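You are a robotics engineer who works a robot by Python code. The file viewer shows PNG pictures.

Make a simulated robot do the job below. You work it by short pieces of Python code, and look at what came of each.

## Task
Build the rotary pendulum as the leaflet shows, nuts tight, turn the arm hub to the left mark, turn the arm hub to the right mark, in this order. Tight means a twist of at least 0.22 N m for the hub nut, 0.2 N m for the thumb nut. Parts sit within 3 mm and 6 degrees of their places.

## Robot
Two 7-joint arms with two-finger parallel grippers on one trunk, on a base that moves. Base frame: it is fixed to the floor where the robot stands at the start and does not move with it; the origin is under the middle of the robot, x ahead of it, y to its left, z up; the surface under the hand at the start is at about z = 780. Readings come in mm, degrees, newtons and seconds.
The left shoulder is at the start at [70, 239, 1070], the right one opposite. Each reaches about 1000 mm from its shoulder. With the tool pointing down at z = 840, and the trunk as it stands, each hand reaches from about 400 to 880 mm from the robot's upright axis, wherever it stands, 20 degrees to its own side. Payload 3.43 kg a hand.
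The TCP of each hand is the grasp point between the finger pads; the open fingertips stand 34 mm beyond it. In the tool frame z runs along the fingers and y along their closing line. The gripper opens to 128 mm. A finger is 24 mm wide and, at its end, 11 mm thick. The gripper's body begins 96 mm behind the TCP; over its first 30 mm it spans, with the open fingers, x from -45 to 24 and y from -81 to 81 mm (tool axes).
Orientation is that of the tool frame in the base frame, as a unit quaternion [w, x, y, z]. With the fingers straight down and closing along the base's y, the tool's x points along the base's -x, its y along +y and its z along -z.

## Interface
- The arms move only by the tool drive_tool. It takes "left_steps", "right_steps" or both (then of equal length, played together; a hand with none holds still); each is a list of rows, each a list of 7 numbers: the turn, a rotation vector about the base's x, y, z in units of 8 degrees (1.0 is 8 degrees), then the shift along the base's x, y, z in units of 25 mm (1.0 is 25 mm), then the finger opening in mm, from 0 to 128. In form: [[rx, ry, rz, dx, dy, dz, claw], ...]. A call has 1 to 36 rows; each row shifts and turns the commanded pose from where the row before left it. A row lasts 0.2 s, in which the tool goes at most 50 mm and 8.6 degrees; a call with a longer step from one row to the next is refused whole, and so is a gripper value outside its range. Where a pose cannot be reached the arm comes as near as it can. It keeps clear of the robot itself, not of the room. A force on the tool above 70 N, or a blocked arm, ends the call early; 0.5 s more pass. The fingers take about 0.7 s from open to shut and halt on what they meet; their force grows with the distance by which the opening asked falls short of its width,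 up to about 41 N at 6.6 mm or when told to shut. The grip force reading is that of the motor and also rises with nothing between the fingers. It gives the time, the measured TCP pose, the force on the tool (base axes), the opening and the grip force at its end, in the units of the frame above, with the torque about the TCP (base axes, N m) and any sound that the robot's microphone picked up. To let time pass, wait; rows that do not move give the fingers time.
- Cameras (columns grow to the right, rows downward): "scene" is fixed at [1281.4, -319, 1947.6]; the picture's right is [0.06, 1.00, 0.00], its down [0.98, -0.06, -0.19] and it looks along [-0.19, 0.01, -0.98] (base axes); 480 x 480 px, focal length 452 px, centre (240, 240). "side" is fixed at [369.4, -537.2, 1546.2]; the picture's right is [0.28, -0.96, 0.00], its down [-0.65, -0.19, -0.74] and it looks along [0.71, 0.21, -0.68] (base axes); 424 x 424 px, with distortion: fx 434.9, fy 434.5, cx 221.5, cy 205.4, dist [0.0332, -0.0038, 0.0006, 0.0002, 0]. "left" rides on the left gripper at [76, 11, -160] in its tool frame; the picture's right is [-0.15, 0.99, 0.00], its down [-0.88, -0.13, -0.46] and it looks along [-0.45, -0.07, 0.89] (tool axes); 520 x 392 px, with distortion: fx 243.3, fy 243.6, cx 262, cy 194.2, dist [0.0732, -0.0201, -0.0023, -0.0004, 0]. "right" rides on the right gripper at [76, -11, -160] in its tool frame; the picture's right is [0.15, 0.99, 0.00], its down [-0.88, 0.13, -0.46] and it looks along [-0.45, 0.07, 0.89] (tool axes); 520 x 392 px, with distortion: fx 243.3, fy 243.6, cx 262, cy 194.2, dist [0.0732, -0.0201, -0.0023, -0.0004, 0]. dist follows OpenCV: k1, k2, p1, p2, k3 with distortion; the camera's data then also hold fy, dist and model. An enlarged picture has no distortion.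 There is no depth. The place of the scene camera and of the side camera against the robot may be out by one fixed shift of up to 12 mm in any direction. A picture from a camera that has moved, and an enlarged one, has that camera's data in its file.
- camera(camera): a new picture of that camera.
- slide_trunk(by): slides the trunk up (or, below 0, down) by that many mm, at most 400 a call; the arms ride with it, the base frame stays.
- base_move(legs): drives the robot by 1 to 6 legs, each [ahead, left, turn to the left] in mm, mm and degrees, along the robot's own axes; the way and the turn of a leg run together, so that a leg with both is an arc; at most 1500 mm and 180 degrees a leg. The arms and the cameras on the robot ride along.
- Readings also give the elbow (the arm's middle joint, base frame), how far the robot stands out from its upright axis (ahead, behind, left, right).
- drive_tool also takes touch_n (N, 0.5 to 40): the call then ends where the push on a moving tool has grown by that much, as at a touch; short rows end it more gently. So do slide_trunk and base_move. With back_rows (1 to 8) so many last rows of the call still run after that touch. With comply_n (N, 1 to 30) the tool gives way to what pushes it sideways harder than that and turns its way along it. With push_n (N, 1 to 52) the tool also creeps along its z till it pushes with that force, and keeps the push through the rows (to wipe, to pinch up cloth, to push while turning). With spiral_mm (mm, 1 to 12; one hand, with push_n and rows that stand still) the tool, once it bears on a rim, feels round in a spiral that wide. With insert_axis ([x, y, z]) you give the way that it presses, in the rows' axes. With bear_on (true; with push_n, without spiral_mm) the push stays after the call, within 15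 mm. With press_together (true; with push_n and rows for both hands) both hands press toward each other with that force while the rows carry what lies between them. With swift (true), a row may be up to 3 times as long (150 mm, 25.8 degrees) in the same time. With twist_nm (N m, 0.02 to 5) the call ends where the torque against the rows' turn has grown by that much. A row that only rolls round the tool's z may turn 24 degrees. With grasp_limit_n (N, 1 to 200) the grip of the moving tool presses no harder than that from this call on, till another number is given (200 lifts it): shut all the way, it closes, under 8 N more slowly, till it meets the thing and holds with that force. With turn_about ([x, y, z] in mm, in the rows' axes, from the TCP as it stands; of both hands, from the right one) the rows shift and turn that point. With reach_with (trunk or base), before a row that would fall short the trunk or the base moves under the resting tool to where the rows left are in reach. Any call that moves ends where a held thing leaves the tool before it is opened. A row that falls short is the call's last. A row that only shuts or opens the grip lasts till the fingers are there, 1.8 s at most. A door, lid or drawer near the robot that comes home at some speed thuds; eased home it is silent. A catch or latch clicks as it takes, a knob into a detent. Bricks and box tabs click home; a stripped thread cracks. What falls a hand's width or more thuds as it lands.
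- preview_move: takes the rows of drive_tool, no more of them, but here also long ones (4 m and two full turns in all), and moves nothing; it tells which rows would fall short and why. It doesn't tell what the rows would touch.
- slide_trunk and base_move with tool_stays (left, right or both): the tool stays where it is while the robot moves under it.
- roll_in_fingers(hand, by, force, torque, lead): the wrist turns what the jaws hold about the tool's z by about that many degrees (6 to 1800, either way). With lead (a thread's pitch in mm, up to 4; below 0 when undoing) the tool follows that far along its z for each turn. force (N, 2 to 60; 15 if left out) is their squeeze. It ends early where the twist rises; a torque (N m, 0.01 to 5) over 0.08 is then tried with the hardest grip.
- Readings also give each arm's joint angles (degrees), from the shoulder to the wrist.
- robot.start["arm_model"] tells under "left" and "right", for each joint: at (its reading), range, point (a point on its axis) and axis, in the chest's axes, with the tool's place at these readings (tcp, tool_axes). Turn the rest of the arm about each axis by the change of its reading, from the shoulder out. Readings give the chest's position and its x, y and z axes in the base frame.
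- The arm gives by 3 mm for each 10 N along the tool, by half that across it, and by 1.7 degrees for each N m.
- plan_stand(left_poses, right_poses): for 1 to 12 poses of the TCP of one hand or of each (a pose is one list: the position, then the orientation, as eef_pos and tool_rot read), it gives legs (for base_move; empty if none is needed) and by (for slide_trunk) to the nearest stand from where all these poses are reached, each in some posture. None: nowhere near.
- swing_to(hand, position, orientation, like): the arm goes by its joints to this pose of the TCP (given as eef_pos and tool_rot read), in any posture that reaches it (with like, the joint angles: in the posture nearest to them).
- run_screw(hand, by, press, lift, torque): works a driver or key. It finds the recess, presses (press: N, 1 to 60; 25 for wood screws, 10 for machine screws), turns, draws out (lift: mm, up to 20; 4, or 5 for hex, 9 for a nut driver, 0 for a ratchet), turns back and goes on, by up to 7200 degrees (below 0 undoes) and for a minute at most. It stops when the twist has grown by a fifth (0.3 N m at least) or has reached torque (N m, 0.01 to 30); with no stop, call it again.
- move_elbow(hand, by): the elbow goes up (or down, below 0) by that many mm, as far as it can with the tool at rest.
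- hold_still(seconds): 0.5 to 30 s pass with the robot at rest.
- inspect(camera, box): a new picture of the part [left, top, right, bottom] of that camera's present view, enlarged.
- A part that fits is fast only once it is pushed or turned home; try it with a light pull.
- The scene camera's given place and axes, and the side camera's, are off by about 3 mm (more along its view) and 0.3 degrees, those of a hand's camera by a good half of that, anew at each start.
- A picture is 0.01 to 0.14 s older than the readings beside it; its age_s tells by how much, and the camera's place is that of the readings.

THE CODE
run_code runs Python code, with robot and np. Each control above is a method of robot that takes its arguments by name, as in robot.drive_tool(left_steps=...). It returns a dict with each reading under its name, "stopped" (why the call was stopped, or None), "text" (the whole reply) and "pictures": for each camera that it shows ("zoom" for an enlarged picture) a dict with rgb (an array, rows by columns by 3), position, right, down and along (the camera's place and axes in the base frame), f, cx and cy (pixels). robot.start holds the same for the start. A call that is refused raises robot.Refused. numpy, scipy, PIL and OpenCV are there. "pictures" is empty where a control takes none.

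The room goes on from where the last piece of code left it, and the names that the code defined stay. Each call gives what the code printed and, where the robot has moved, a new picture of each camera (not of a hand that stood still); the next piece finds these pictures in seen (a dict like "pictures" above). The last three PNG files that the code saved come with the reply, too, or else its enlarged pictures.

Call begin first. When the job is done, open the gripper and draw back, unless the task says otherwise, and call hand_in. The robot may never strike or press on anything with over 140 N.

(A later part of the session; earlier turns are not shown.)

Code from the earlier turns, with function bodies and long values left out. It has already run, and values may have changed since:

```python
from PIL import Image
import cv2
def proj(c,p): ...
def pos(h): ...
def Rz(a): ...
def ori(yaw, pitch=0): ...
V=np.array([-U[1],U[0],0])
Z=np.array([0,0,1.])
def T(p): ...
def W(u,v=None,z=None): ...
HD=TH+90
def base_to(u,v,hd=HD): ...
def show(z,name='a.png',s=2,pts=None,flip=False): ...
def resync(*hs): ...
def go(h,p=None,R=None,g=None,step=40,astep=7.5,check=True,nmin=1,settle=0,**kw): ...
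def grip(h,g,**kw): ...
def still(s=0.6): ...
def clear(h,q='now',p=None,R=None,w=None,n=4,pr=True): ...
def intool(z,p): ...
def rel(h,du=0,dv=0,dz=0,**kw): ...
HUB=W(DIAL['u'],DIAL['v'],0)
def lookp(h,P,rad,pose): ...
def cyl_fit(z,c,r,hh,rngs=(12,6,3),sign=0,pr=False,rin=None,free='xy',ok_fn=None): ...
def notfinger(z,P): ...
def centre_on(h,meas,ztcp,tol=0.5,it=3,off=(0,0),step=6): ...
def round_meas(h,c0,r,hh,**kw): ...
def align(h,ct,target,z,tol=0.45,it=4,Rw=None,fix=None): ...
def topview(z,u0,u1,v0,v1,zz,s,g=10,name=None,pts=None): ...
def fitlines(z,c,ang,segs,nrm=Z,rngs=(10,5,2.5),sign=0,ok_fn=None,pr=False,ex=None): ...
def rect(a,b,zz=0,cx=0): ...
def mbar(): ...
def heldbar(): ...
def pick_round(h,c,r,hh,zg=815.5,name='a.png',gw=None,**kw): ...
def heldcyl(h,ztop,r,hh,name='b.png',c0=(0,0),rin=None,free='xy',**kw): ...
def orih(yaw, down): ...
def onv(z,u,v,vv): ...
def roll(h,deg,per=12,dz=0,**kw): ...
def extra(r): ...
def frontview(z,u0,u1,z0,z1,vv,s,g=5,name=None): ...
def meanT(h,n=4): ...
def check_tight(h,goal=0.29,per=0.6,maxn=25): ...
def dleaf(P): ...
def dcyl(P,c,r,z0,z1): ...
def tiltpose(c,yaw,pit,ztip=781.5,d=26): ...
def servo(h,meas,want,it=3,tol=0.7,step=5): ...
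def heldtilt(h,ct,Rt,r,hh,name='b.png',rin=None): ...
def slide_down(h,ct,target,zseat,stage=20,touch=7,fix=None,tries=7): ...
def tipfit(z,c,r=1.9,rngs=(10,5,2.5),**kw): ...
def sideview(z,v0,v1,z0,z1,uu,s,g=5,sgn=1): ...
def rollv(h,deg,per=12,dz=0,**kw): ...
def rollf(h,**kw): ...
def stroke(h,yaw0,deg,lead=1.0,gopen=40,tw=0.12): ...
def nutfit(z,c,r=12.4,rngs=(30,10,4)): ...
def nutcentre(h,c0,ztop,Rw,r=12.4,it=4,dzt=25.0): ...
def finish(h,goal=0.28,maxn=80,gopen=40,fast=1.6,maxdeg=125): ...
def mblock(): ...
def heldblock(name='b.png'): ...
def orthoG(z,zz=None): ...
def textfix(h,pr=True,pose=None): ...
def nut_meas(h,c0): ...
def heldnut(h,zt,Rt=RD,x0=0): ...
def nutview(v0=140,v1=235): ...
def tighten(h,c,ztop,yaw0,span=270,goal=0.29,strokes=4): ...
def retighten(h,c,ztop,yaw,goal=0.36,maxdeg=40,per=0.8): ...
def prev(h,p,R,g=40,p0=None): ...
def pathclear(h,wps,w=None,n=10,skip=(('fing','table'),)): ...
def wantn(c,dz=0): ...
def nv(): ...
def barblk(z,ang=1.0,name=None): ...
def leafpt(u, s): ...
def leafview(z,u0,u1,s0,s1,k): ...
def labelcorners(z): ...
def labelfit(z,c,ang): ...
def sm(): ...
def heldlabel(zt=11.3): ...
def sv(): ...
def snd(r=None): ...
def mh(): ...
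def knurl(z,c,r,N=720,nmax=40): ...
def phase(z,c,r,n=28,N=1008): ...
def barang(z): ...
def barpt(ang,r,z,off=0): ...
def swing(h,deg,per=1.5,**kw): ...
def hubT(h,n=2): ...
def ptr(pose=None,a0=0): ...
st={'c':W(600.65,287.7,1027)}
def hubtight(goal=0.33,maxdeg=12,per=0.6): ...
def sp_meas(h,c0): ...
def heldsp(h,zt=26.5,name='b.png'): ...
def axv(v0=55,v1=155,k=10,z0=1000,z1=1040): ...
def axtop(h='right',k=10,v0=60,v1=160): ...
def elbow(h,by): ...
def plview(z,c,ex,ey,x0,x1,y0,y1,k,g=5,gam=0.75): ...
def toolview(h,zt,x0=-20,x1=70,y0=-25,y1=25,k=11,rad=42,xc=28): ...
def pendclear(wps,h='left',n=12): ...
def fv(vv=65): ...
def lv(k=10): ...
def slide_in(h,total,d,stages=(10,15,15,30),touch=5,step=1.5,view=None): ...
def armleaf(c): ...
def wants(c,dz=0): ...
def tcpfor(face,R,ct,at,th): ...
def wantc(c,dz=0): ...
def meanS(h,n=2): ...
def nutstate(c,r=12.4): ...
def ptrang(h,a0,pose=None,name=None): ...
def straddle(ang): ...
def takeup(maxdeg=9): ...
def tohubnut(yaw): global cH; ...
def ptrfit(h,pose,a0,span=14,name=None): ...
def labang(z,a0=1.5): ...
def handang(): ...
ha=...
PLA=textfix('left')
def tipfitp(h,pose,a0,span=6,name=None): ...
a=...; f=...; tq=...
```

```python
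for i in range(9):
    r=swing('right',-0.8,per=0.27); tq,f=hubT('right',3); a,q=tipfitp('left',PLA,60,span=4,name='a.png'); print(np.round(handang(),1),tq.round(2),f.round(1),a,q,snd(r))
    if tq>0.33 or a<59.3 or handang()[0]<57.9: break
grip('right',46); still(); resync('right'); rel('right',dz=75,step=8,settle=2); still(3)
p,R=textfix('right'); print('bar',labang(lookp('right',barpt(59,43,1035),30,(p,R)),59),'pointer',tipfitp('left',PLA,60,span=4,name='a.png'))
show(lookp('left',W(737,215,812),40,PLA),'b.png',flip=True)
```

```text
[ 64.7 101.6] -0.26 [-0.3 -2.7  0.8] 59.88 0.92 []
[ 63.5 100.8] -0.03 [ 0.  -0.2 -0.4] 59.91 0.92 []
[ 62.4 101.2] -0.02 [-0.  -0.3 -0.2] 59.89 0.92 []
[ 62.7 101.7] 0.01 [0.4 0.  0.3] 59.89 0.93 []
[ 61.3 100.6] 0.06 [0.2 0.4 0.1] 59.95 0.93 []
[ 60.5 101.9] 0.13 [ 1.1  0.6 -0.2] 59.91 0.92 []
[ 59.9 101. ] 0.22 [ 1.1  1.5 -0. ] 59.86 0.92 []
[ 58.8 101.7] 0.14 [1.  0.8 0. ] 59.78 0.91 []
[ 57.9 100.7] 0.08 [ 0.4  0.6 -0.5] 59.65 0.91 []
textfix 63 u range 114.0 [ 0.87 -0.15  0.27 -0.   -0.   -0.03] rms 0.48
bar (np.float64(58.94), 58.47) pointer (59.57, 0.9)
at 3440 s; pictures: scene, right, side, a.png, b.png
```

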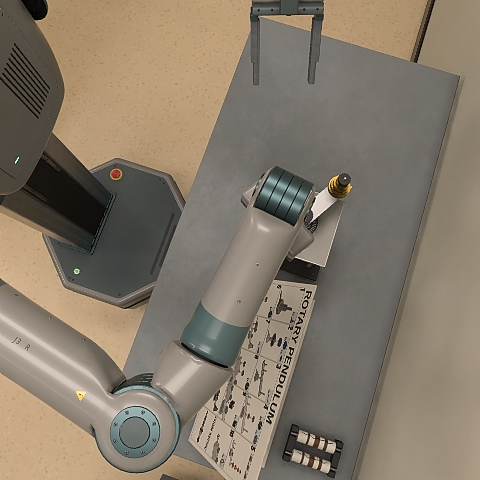

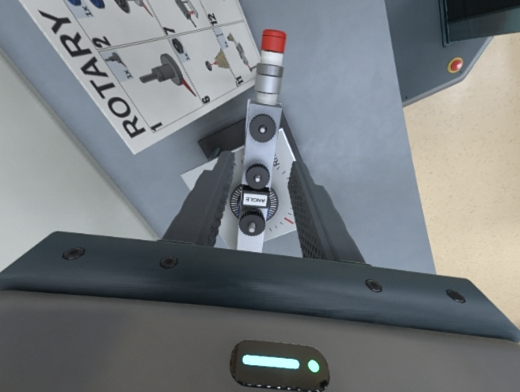

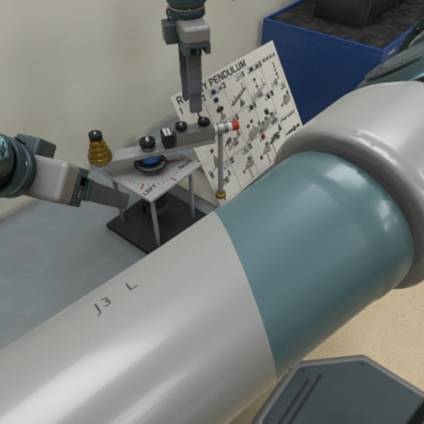

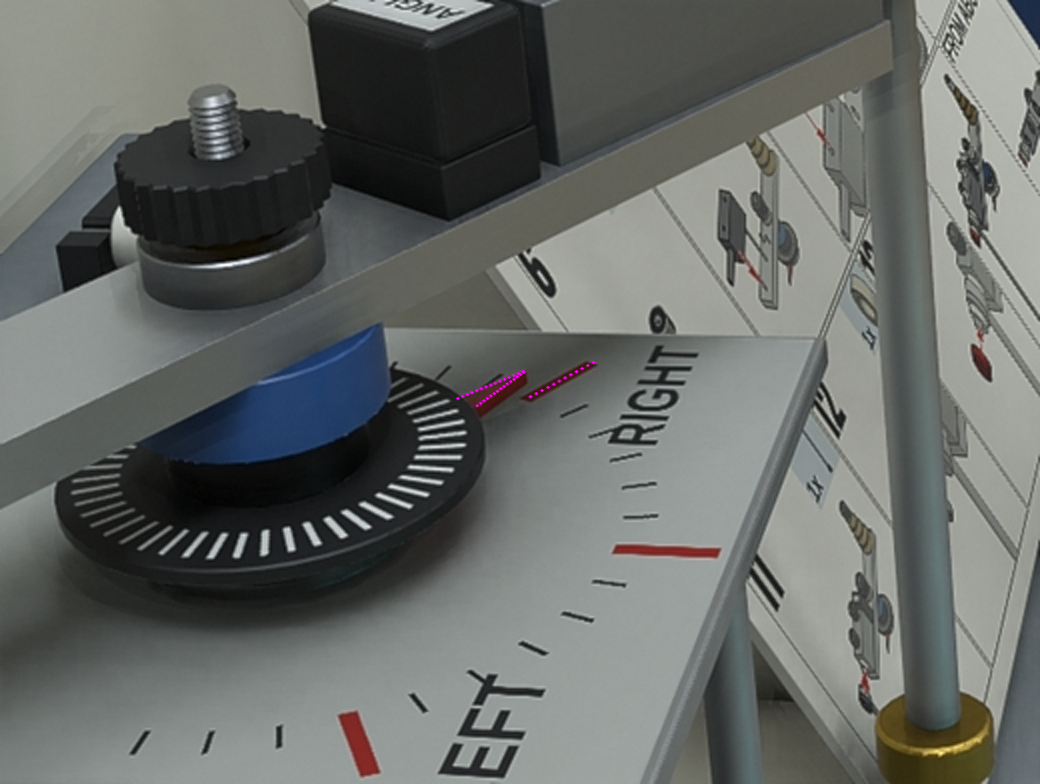

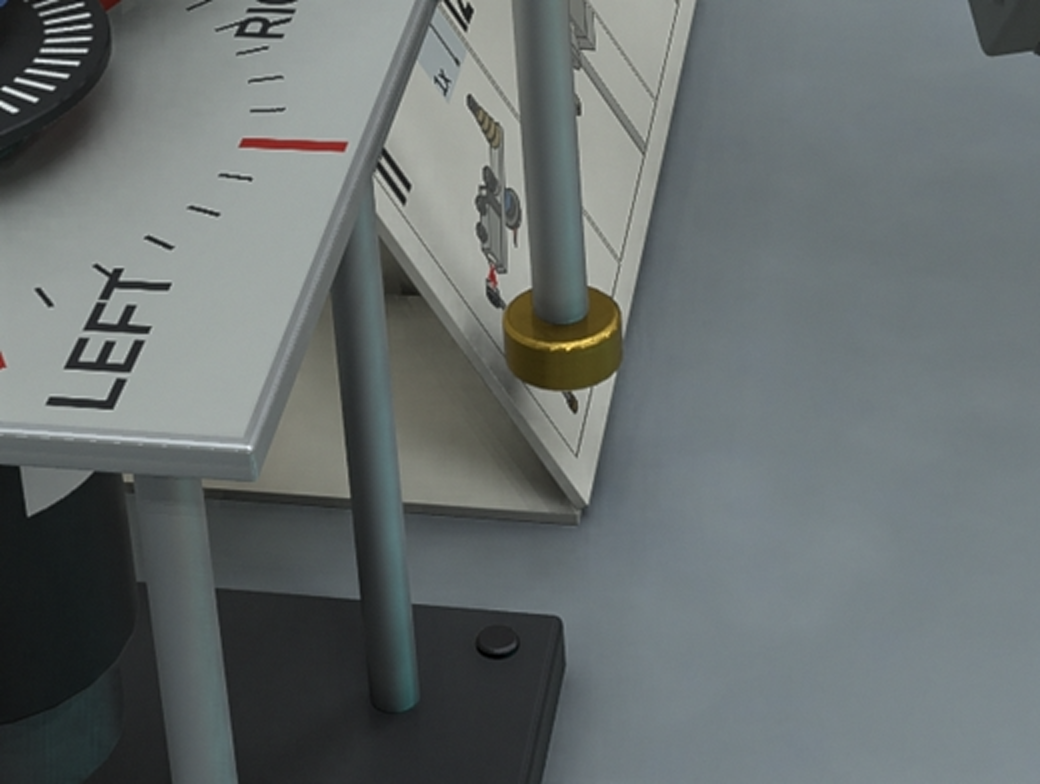

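```python
go('right',W(600.65,287.7,1115),ori(HD+63),g=52,step=15,settle=2); still()
st['c']=W(600.65,287.7,1027)
z,cH=centre_on('right',mh,1080,it=1,tol=0.8); ph=phase(z,cH,16.3); print('phase',ph,'vs pointer',((ph[0]-59.6+6.43)%12.857-6.43))
z,cH=centre_on('right',mh,1068,it=1,tol=0.8); ph=phase(z,cH,16.3); print('phase',ph,'vs pointer',((ph[0]-59.6+6.43)%12.857-6.43))
rel('right',dz=70,step=10)
go('right',barpt(58.7,100,1135),ori(HD+58.7),g=110,step=20,settle=2); still()
p,R=textfix('right'); z=lookp('right',barpt(58.7,150,1020),75,(p,R)); f=Rz(58.7)@(-V)
Image.fromarray(plview(z,np.array([HUB[0],HUB[1],1019.5]),f,np.cross(Z,f),95,215,-30,30,8)).save('a.png')
z=lookp('left',barpt(58.7,45,1020),150,PLA)
Image.fromarray(plview(z,np.array([HUB[0],HUB[1],0]),f,Z,-135,215,940,1085,3,g=20)).save('b.png')
```

```text
part in tool [-0.55  1.07 88.05] T [ 599.9  287.9 1027. ] tcp z 1115.1
  part in tool [ 0.78  1.02 52.99] T [ 600.6  288.6 1027. ] tcp z 1080.0
phase (np.float64(-4.951522059287759), np.float64(33.41134271361102)) vs pointer -0.26652205928776596
  part in tool [ 0.88  0.98 52.99] T [ 600.7  288.6 1027. ] tcp z 1080.0
  part in tool [ 0.26 -0.17 40.76] T [ 600.1  287.8 1027. ] tcp z 1067.8
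phase (np.float64(-3.8448232871427295), np.float64(31.819203229887105)) vs pointer 0.8401767128572644
textfix 146 u range 139.0 [ 0.31 -0.33  0.2  -0.11  0.08  0.03] rms 0.29
at 3452 s; pictures: scene, right, side, a.png, b.png
```

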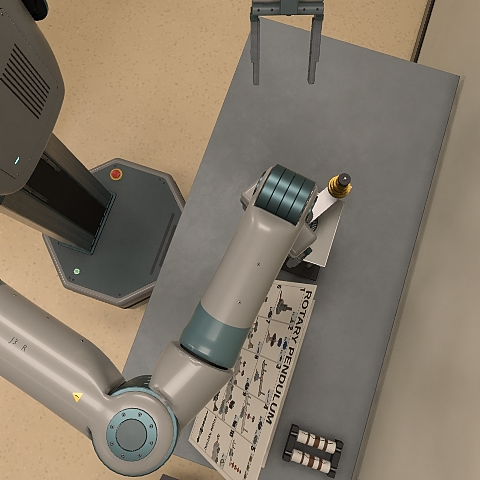

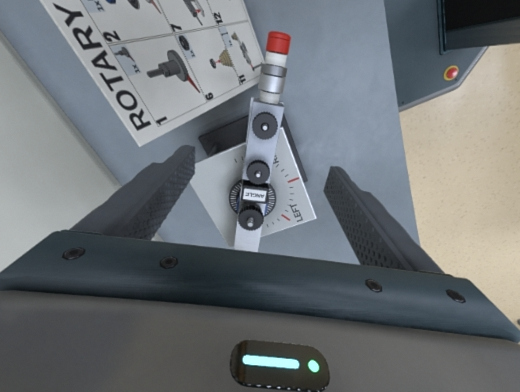

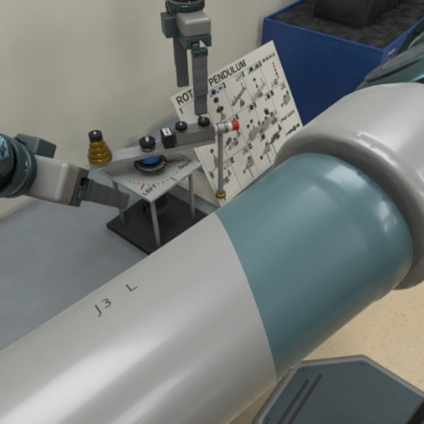

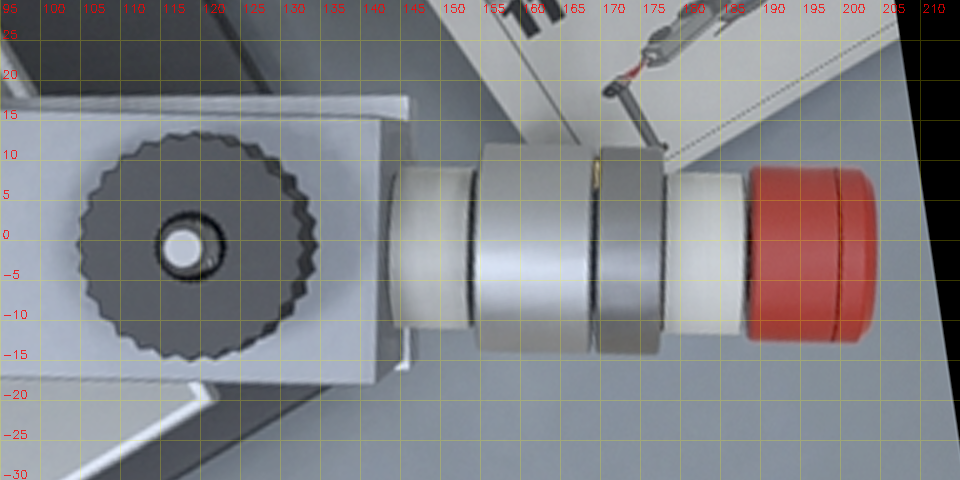

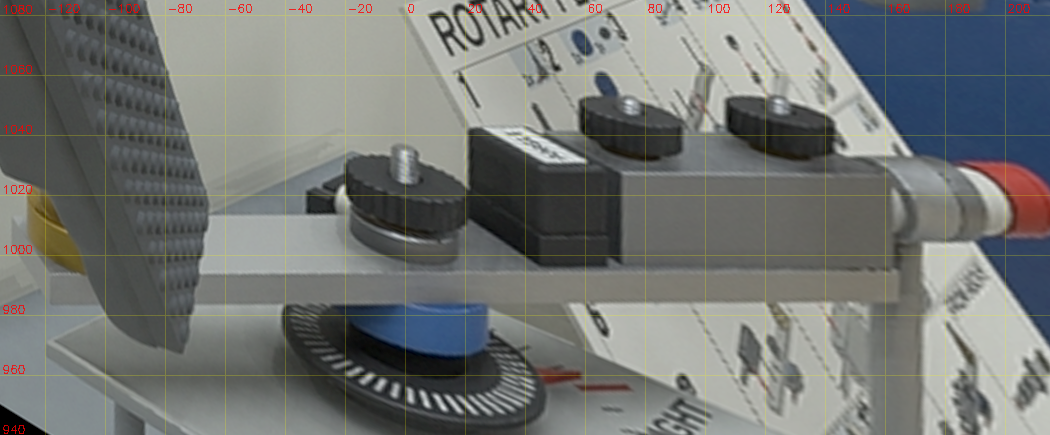

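```python
r=rel('right',dz=40)
print(r['stopped'] if isinstance(r,dict) else r)
r=go('right',W(850,130,1170),ori(HD+40),g=110)
print(r['stopped'] if isinstance(r,dict) else r)
r=go('left',W(330,130,1160),ori(HD-40),g=110)
print(r['stopped'] if isinstance(r,dict) else r)
r=robot.hold_still(seconds=2)
print(r['text'])
```

```text
None
None
None
time: 3458.2
left_eef_pos: [746.1, -219.4, 1159.7]
left_tool_rot: [-0.002, -0.241, 0.971, 0.001]
left_wrist_force: [-0.9, -0.2, -0.2]
left_mean force: [0.04, -0.11, 0.06]
left_torque: [-0.01, 0.03, -0.02]
left_gripper_width: 109.7
left_finger_force: 0.1
left_joint angles: [70.4, 62.1, -60.7, 128.0, 89.8, -104.8, 23.3]
left_elbow: [423.8, -285.0, 1313.6]
right_eef_pos: [1229.3, -418.2, 1170.6]
right_tool_rot: [0.002, 0.808, -0.589, 0.001]
right_wrist_force: [0.2, 0.0, 0.7]
right_mean force: [0.01, 0.02, 0.08]
right_torque: [0.04, 0.02, -0.01]
right_gripper_width: 109.5
right_finger_force: 0.0
right_joint angles: [88.0, 45.3, -80.9, 129.5, 93.9, -97.0, 44.6]
right_elbow: [1507.8, -603.2, 1368.8]
trunk travel left (down, up): [-853.0, 87.0]
robot x, y, heading: [877.1, -777.9, 67.9]
stands out: [527.0, 299.0, 685.0, 594.0]
chest position: [878.1, -771.8, 1372.5]
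chest axes: [[0.3738, 0.9275, -0.0036], [-0.9275, 0.3738, -0.0005], [0.0009, 0.0035, 1.0]]
at 3458 s; pictures: scene, right, left, side
```

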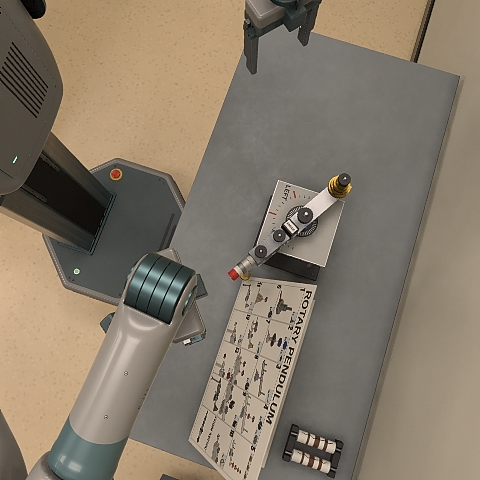

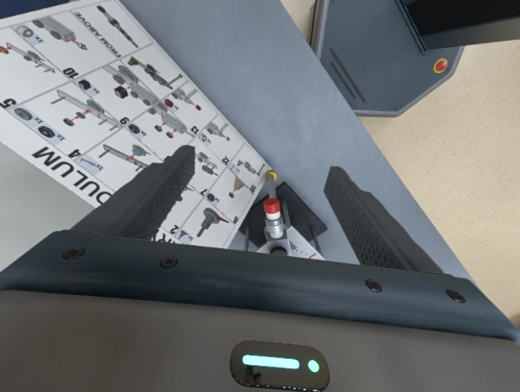

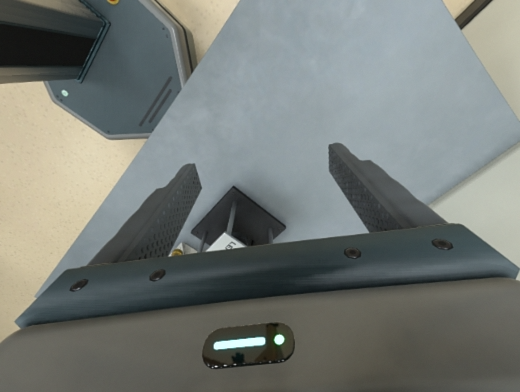

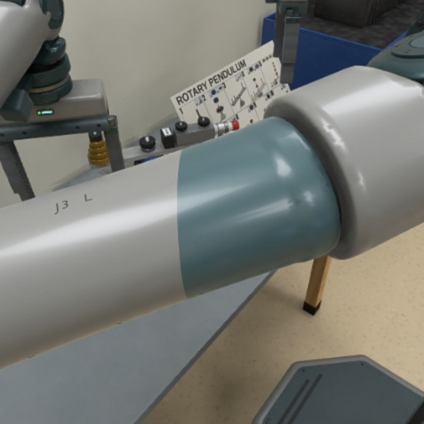

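```python
r=base_to(660,-550); resync()
r=robot.hold_still(seconds=3)
print(r['text'])
from PIL import Image
a=robot.inspect(camera='scene',box=[215,160,375,320])
Image.fromarray(a['pictures']['zoom']['rgb']).save('final_scene.png')
a=robot.inspect(camera='side',box=[70,70,290,290])
Image.fromarray(a['pictures']['zoom']['rgb']).save('final_side.png')
```

```text
base [ 663.019 -549.423    0.   ] 68.0 None
time: 3463.3
left_eef_pos: [665.9, -417.9, 1160.8]
left_tool_rot: [-0.001, -0.24, 0.971, 0.001]
left_wrist_force: [0.1, 0.2, 0.1]
left_mean force: [0.09, -0.02, 0.12]
left_torque: [0.01, 0.01, -0.02]
left_gripper_width: 109.7
left_finger_force: 0.1
left_joint angles: [70.4, 62.2, -60.7, 128.0, 89.8, -104.8, 23.3]
left_elbow: [344.3, -480.9, 1312.6]
right_eef_pos: [1147.8, -616.3, 1170.2]
right_tool_rot: [0.002, 0.807, -0.59, 0.001]
right_wrist_force: [0.4, 0.5, -0.2]
right_mean force: [0.02, 0.05, -0.02]
right_torque: [0.01, 0.0, 0.0]
right_gripper_width: 109.5
right_finger_force: 0.0
right_joint angles: [88.0, 45.3, -80.8, 129.6, 93.9, -97.0, 44.7]
right_elbow: [1426.2, -804.8, 1365.1]
trunk travel left (down, up): [-853.0, 87.0]
robot x, y, heading: [798.7, -975.4, 68.0]
stands out: [527.0, 299.0, 685.0, 595.0]
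chest position: [798.8, -969.5, 1372.1]
chest axes: [[0.3749, 0.9271, -0.0036], [-0.9271, 0.3749, -0.0005], [0.0009, 0.0035, 1.0]]
at 3463 s; pictures: scene, right, left, side, final_scene.png, final_side.png
```

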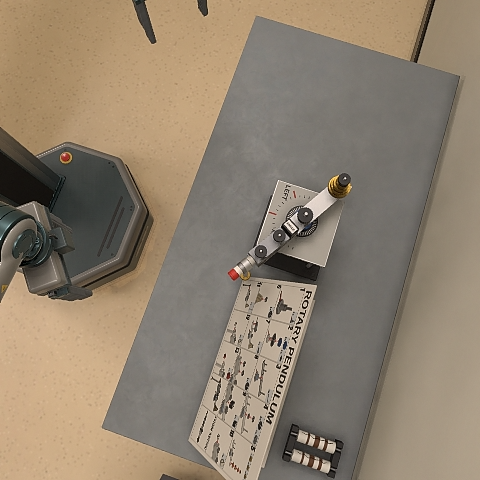

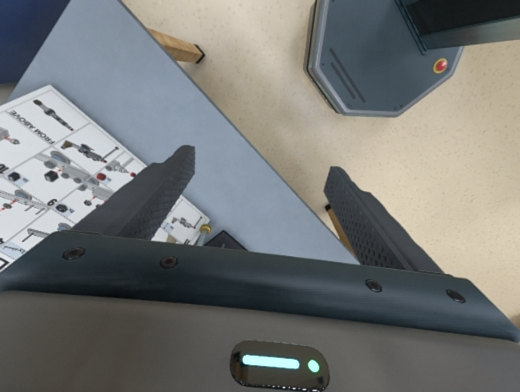

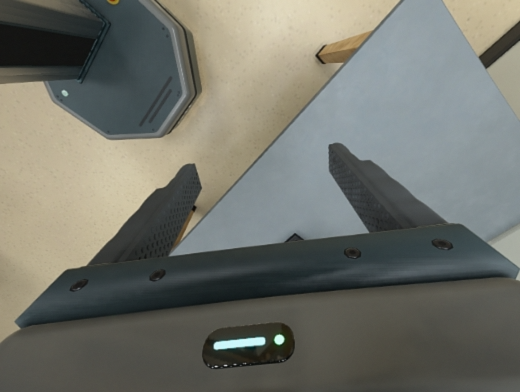

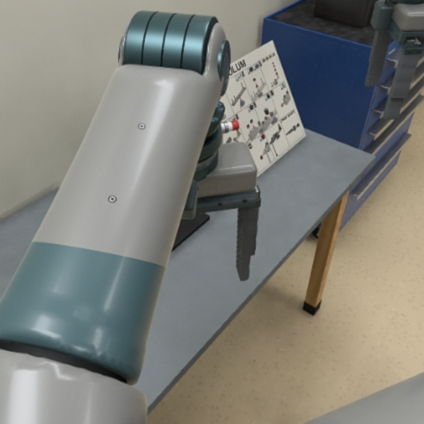

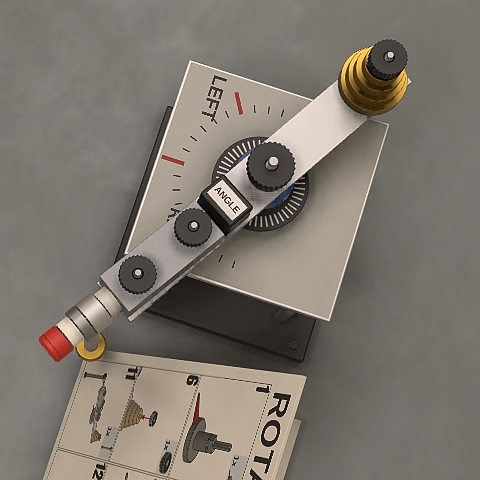

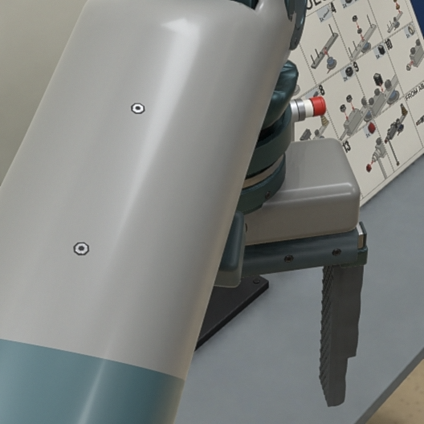

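Request:
hand_in()

```text
Handed in.
```

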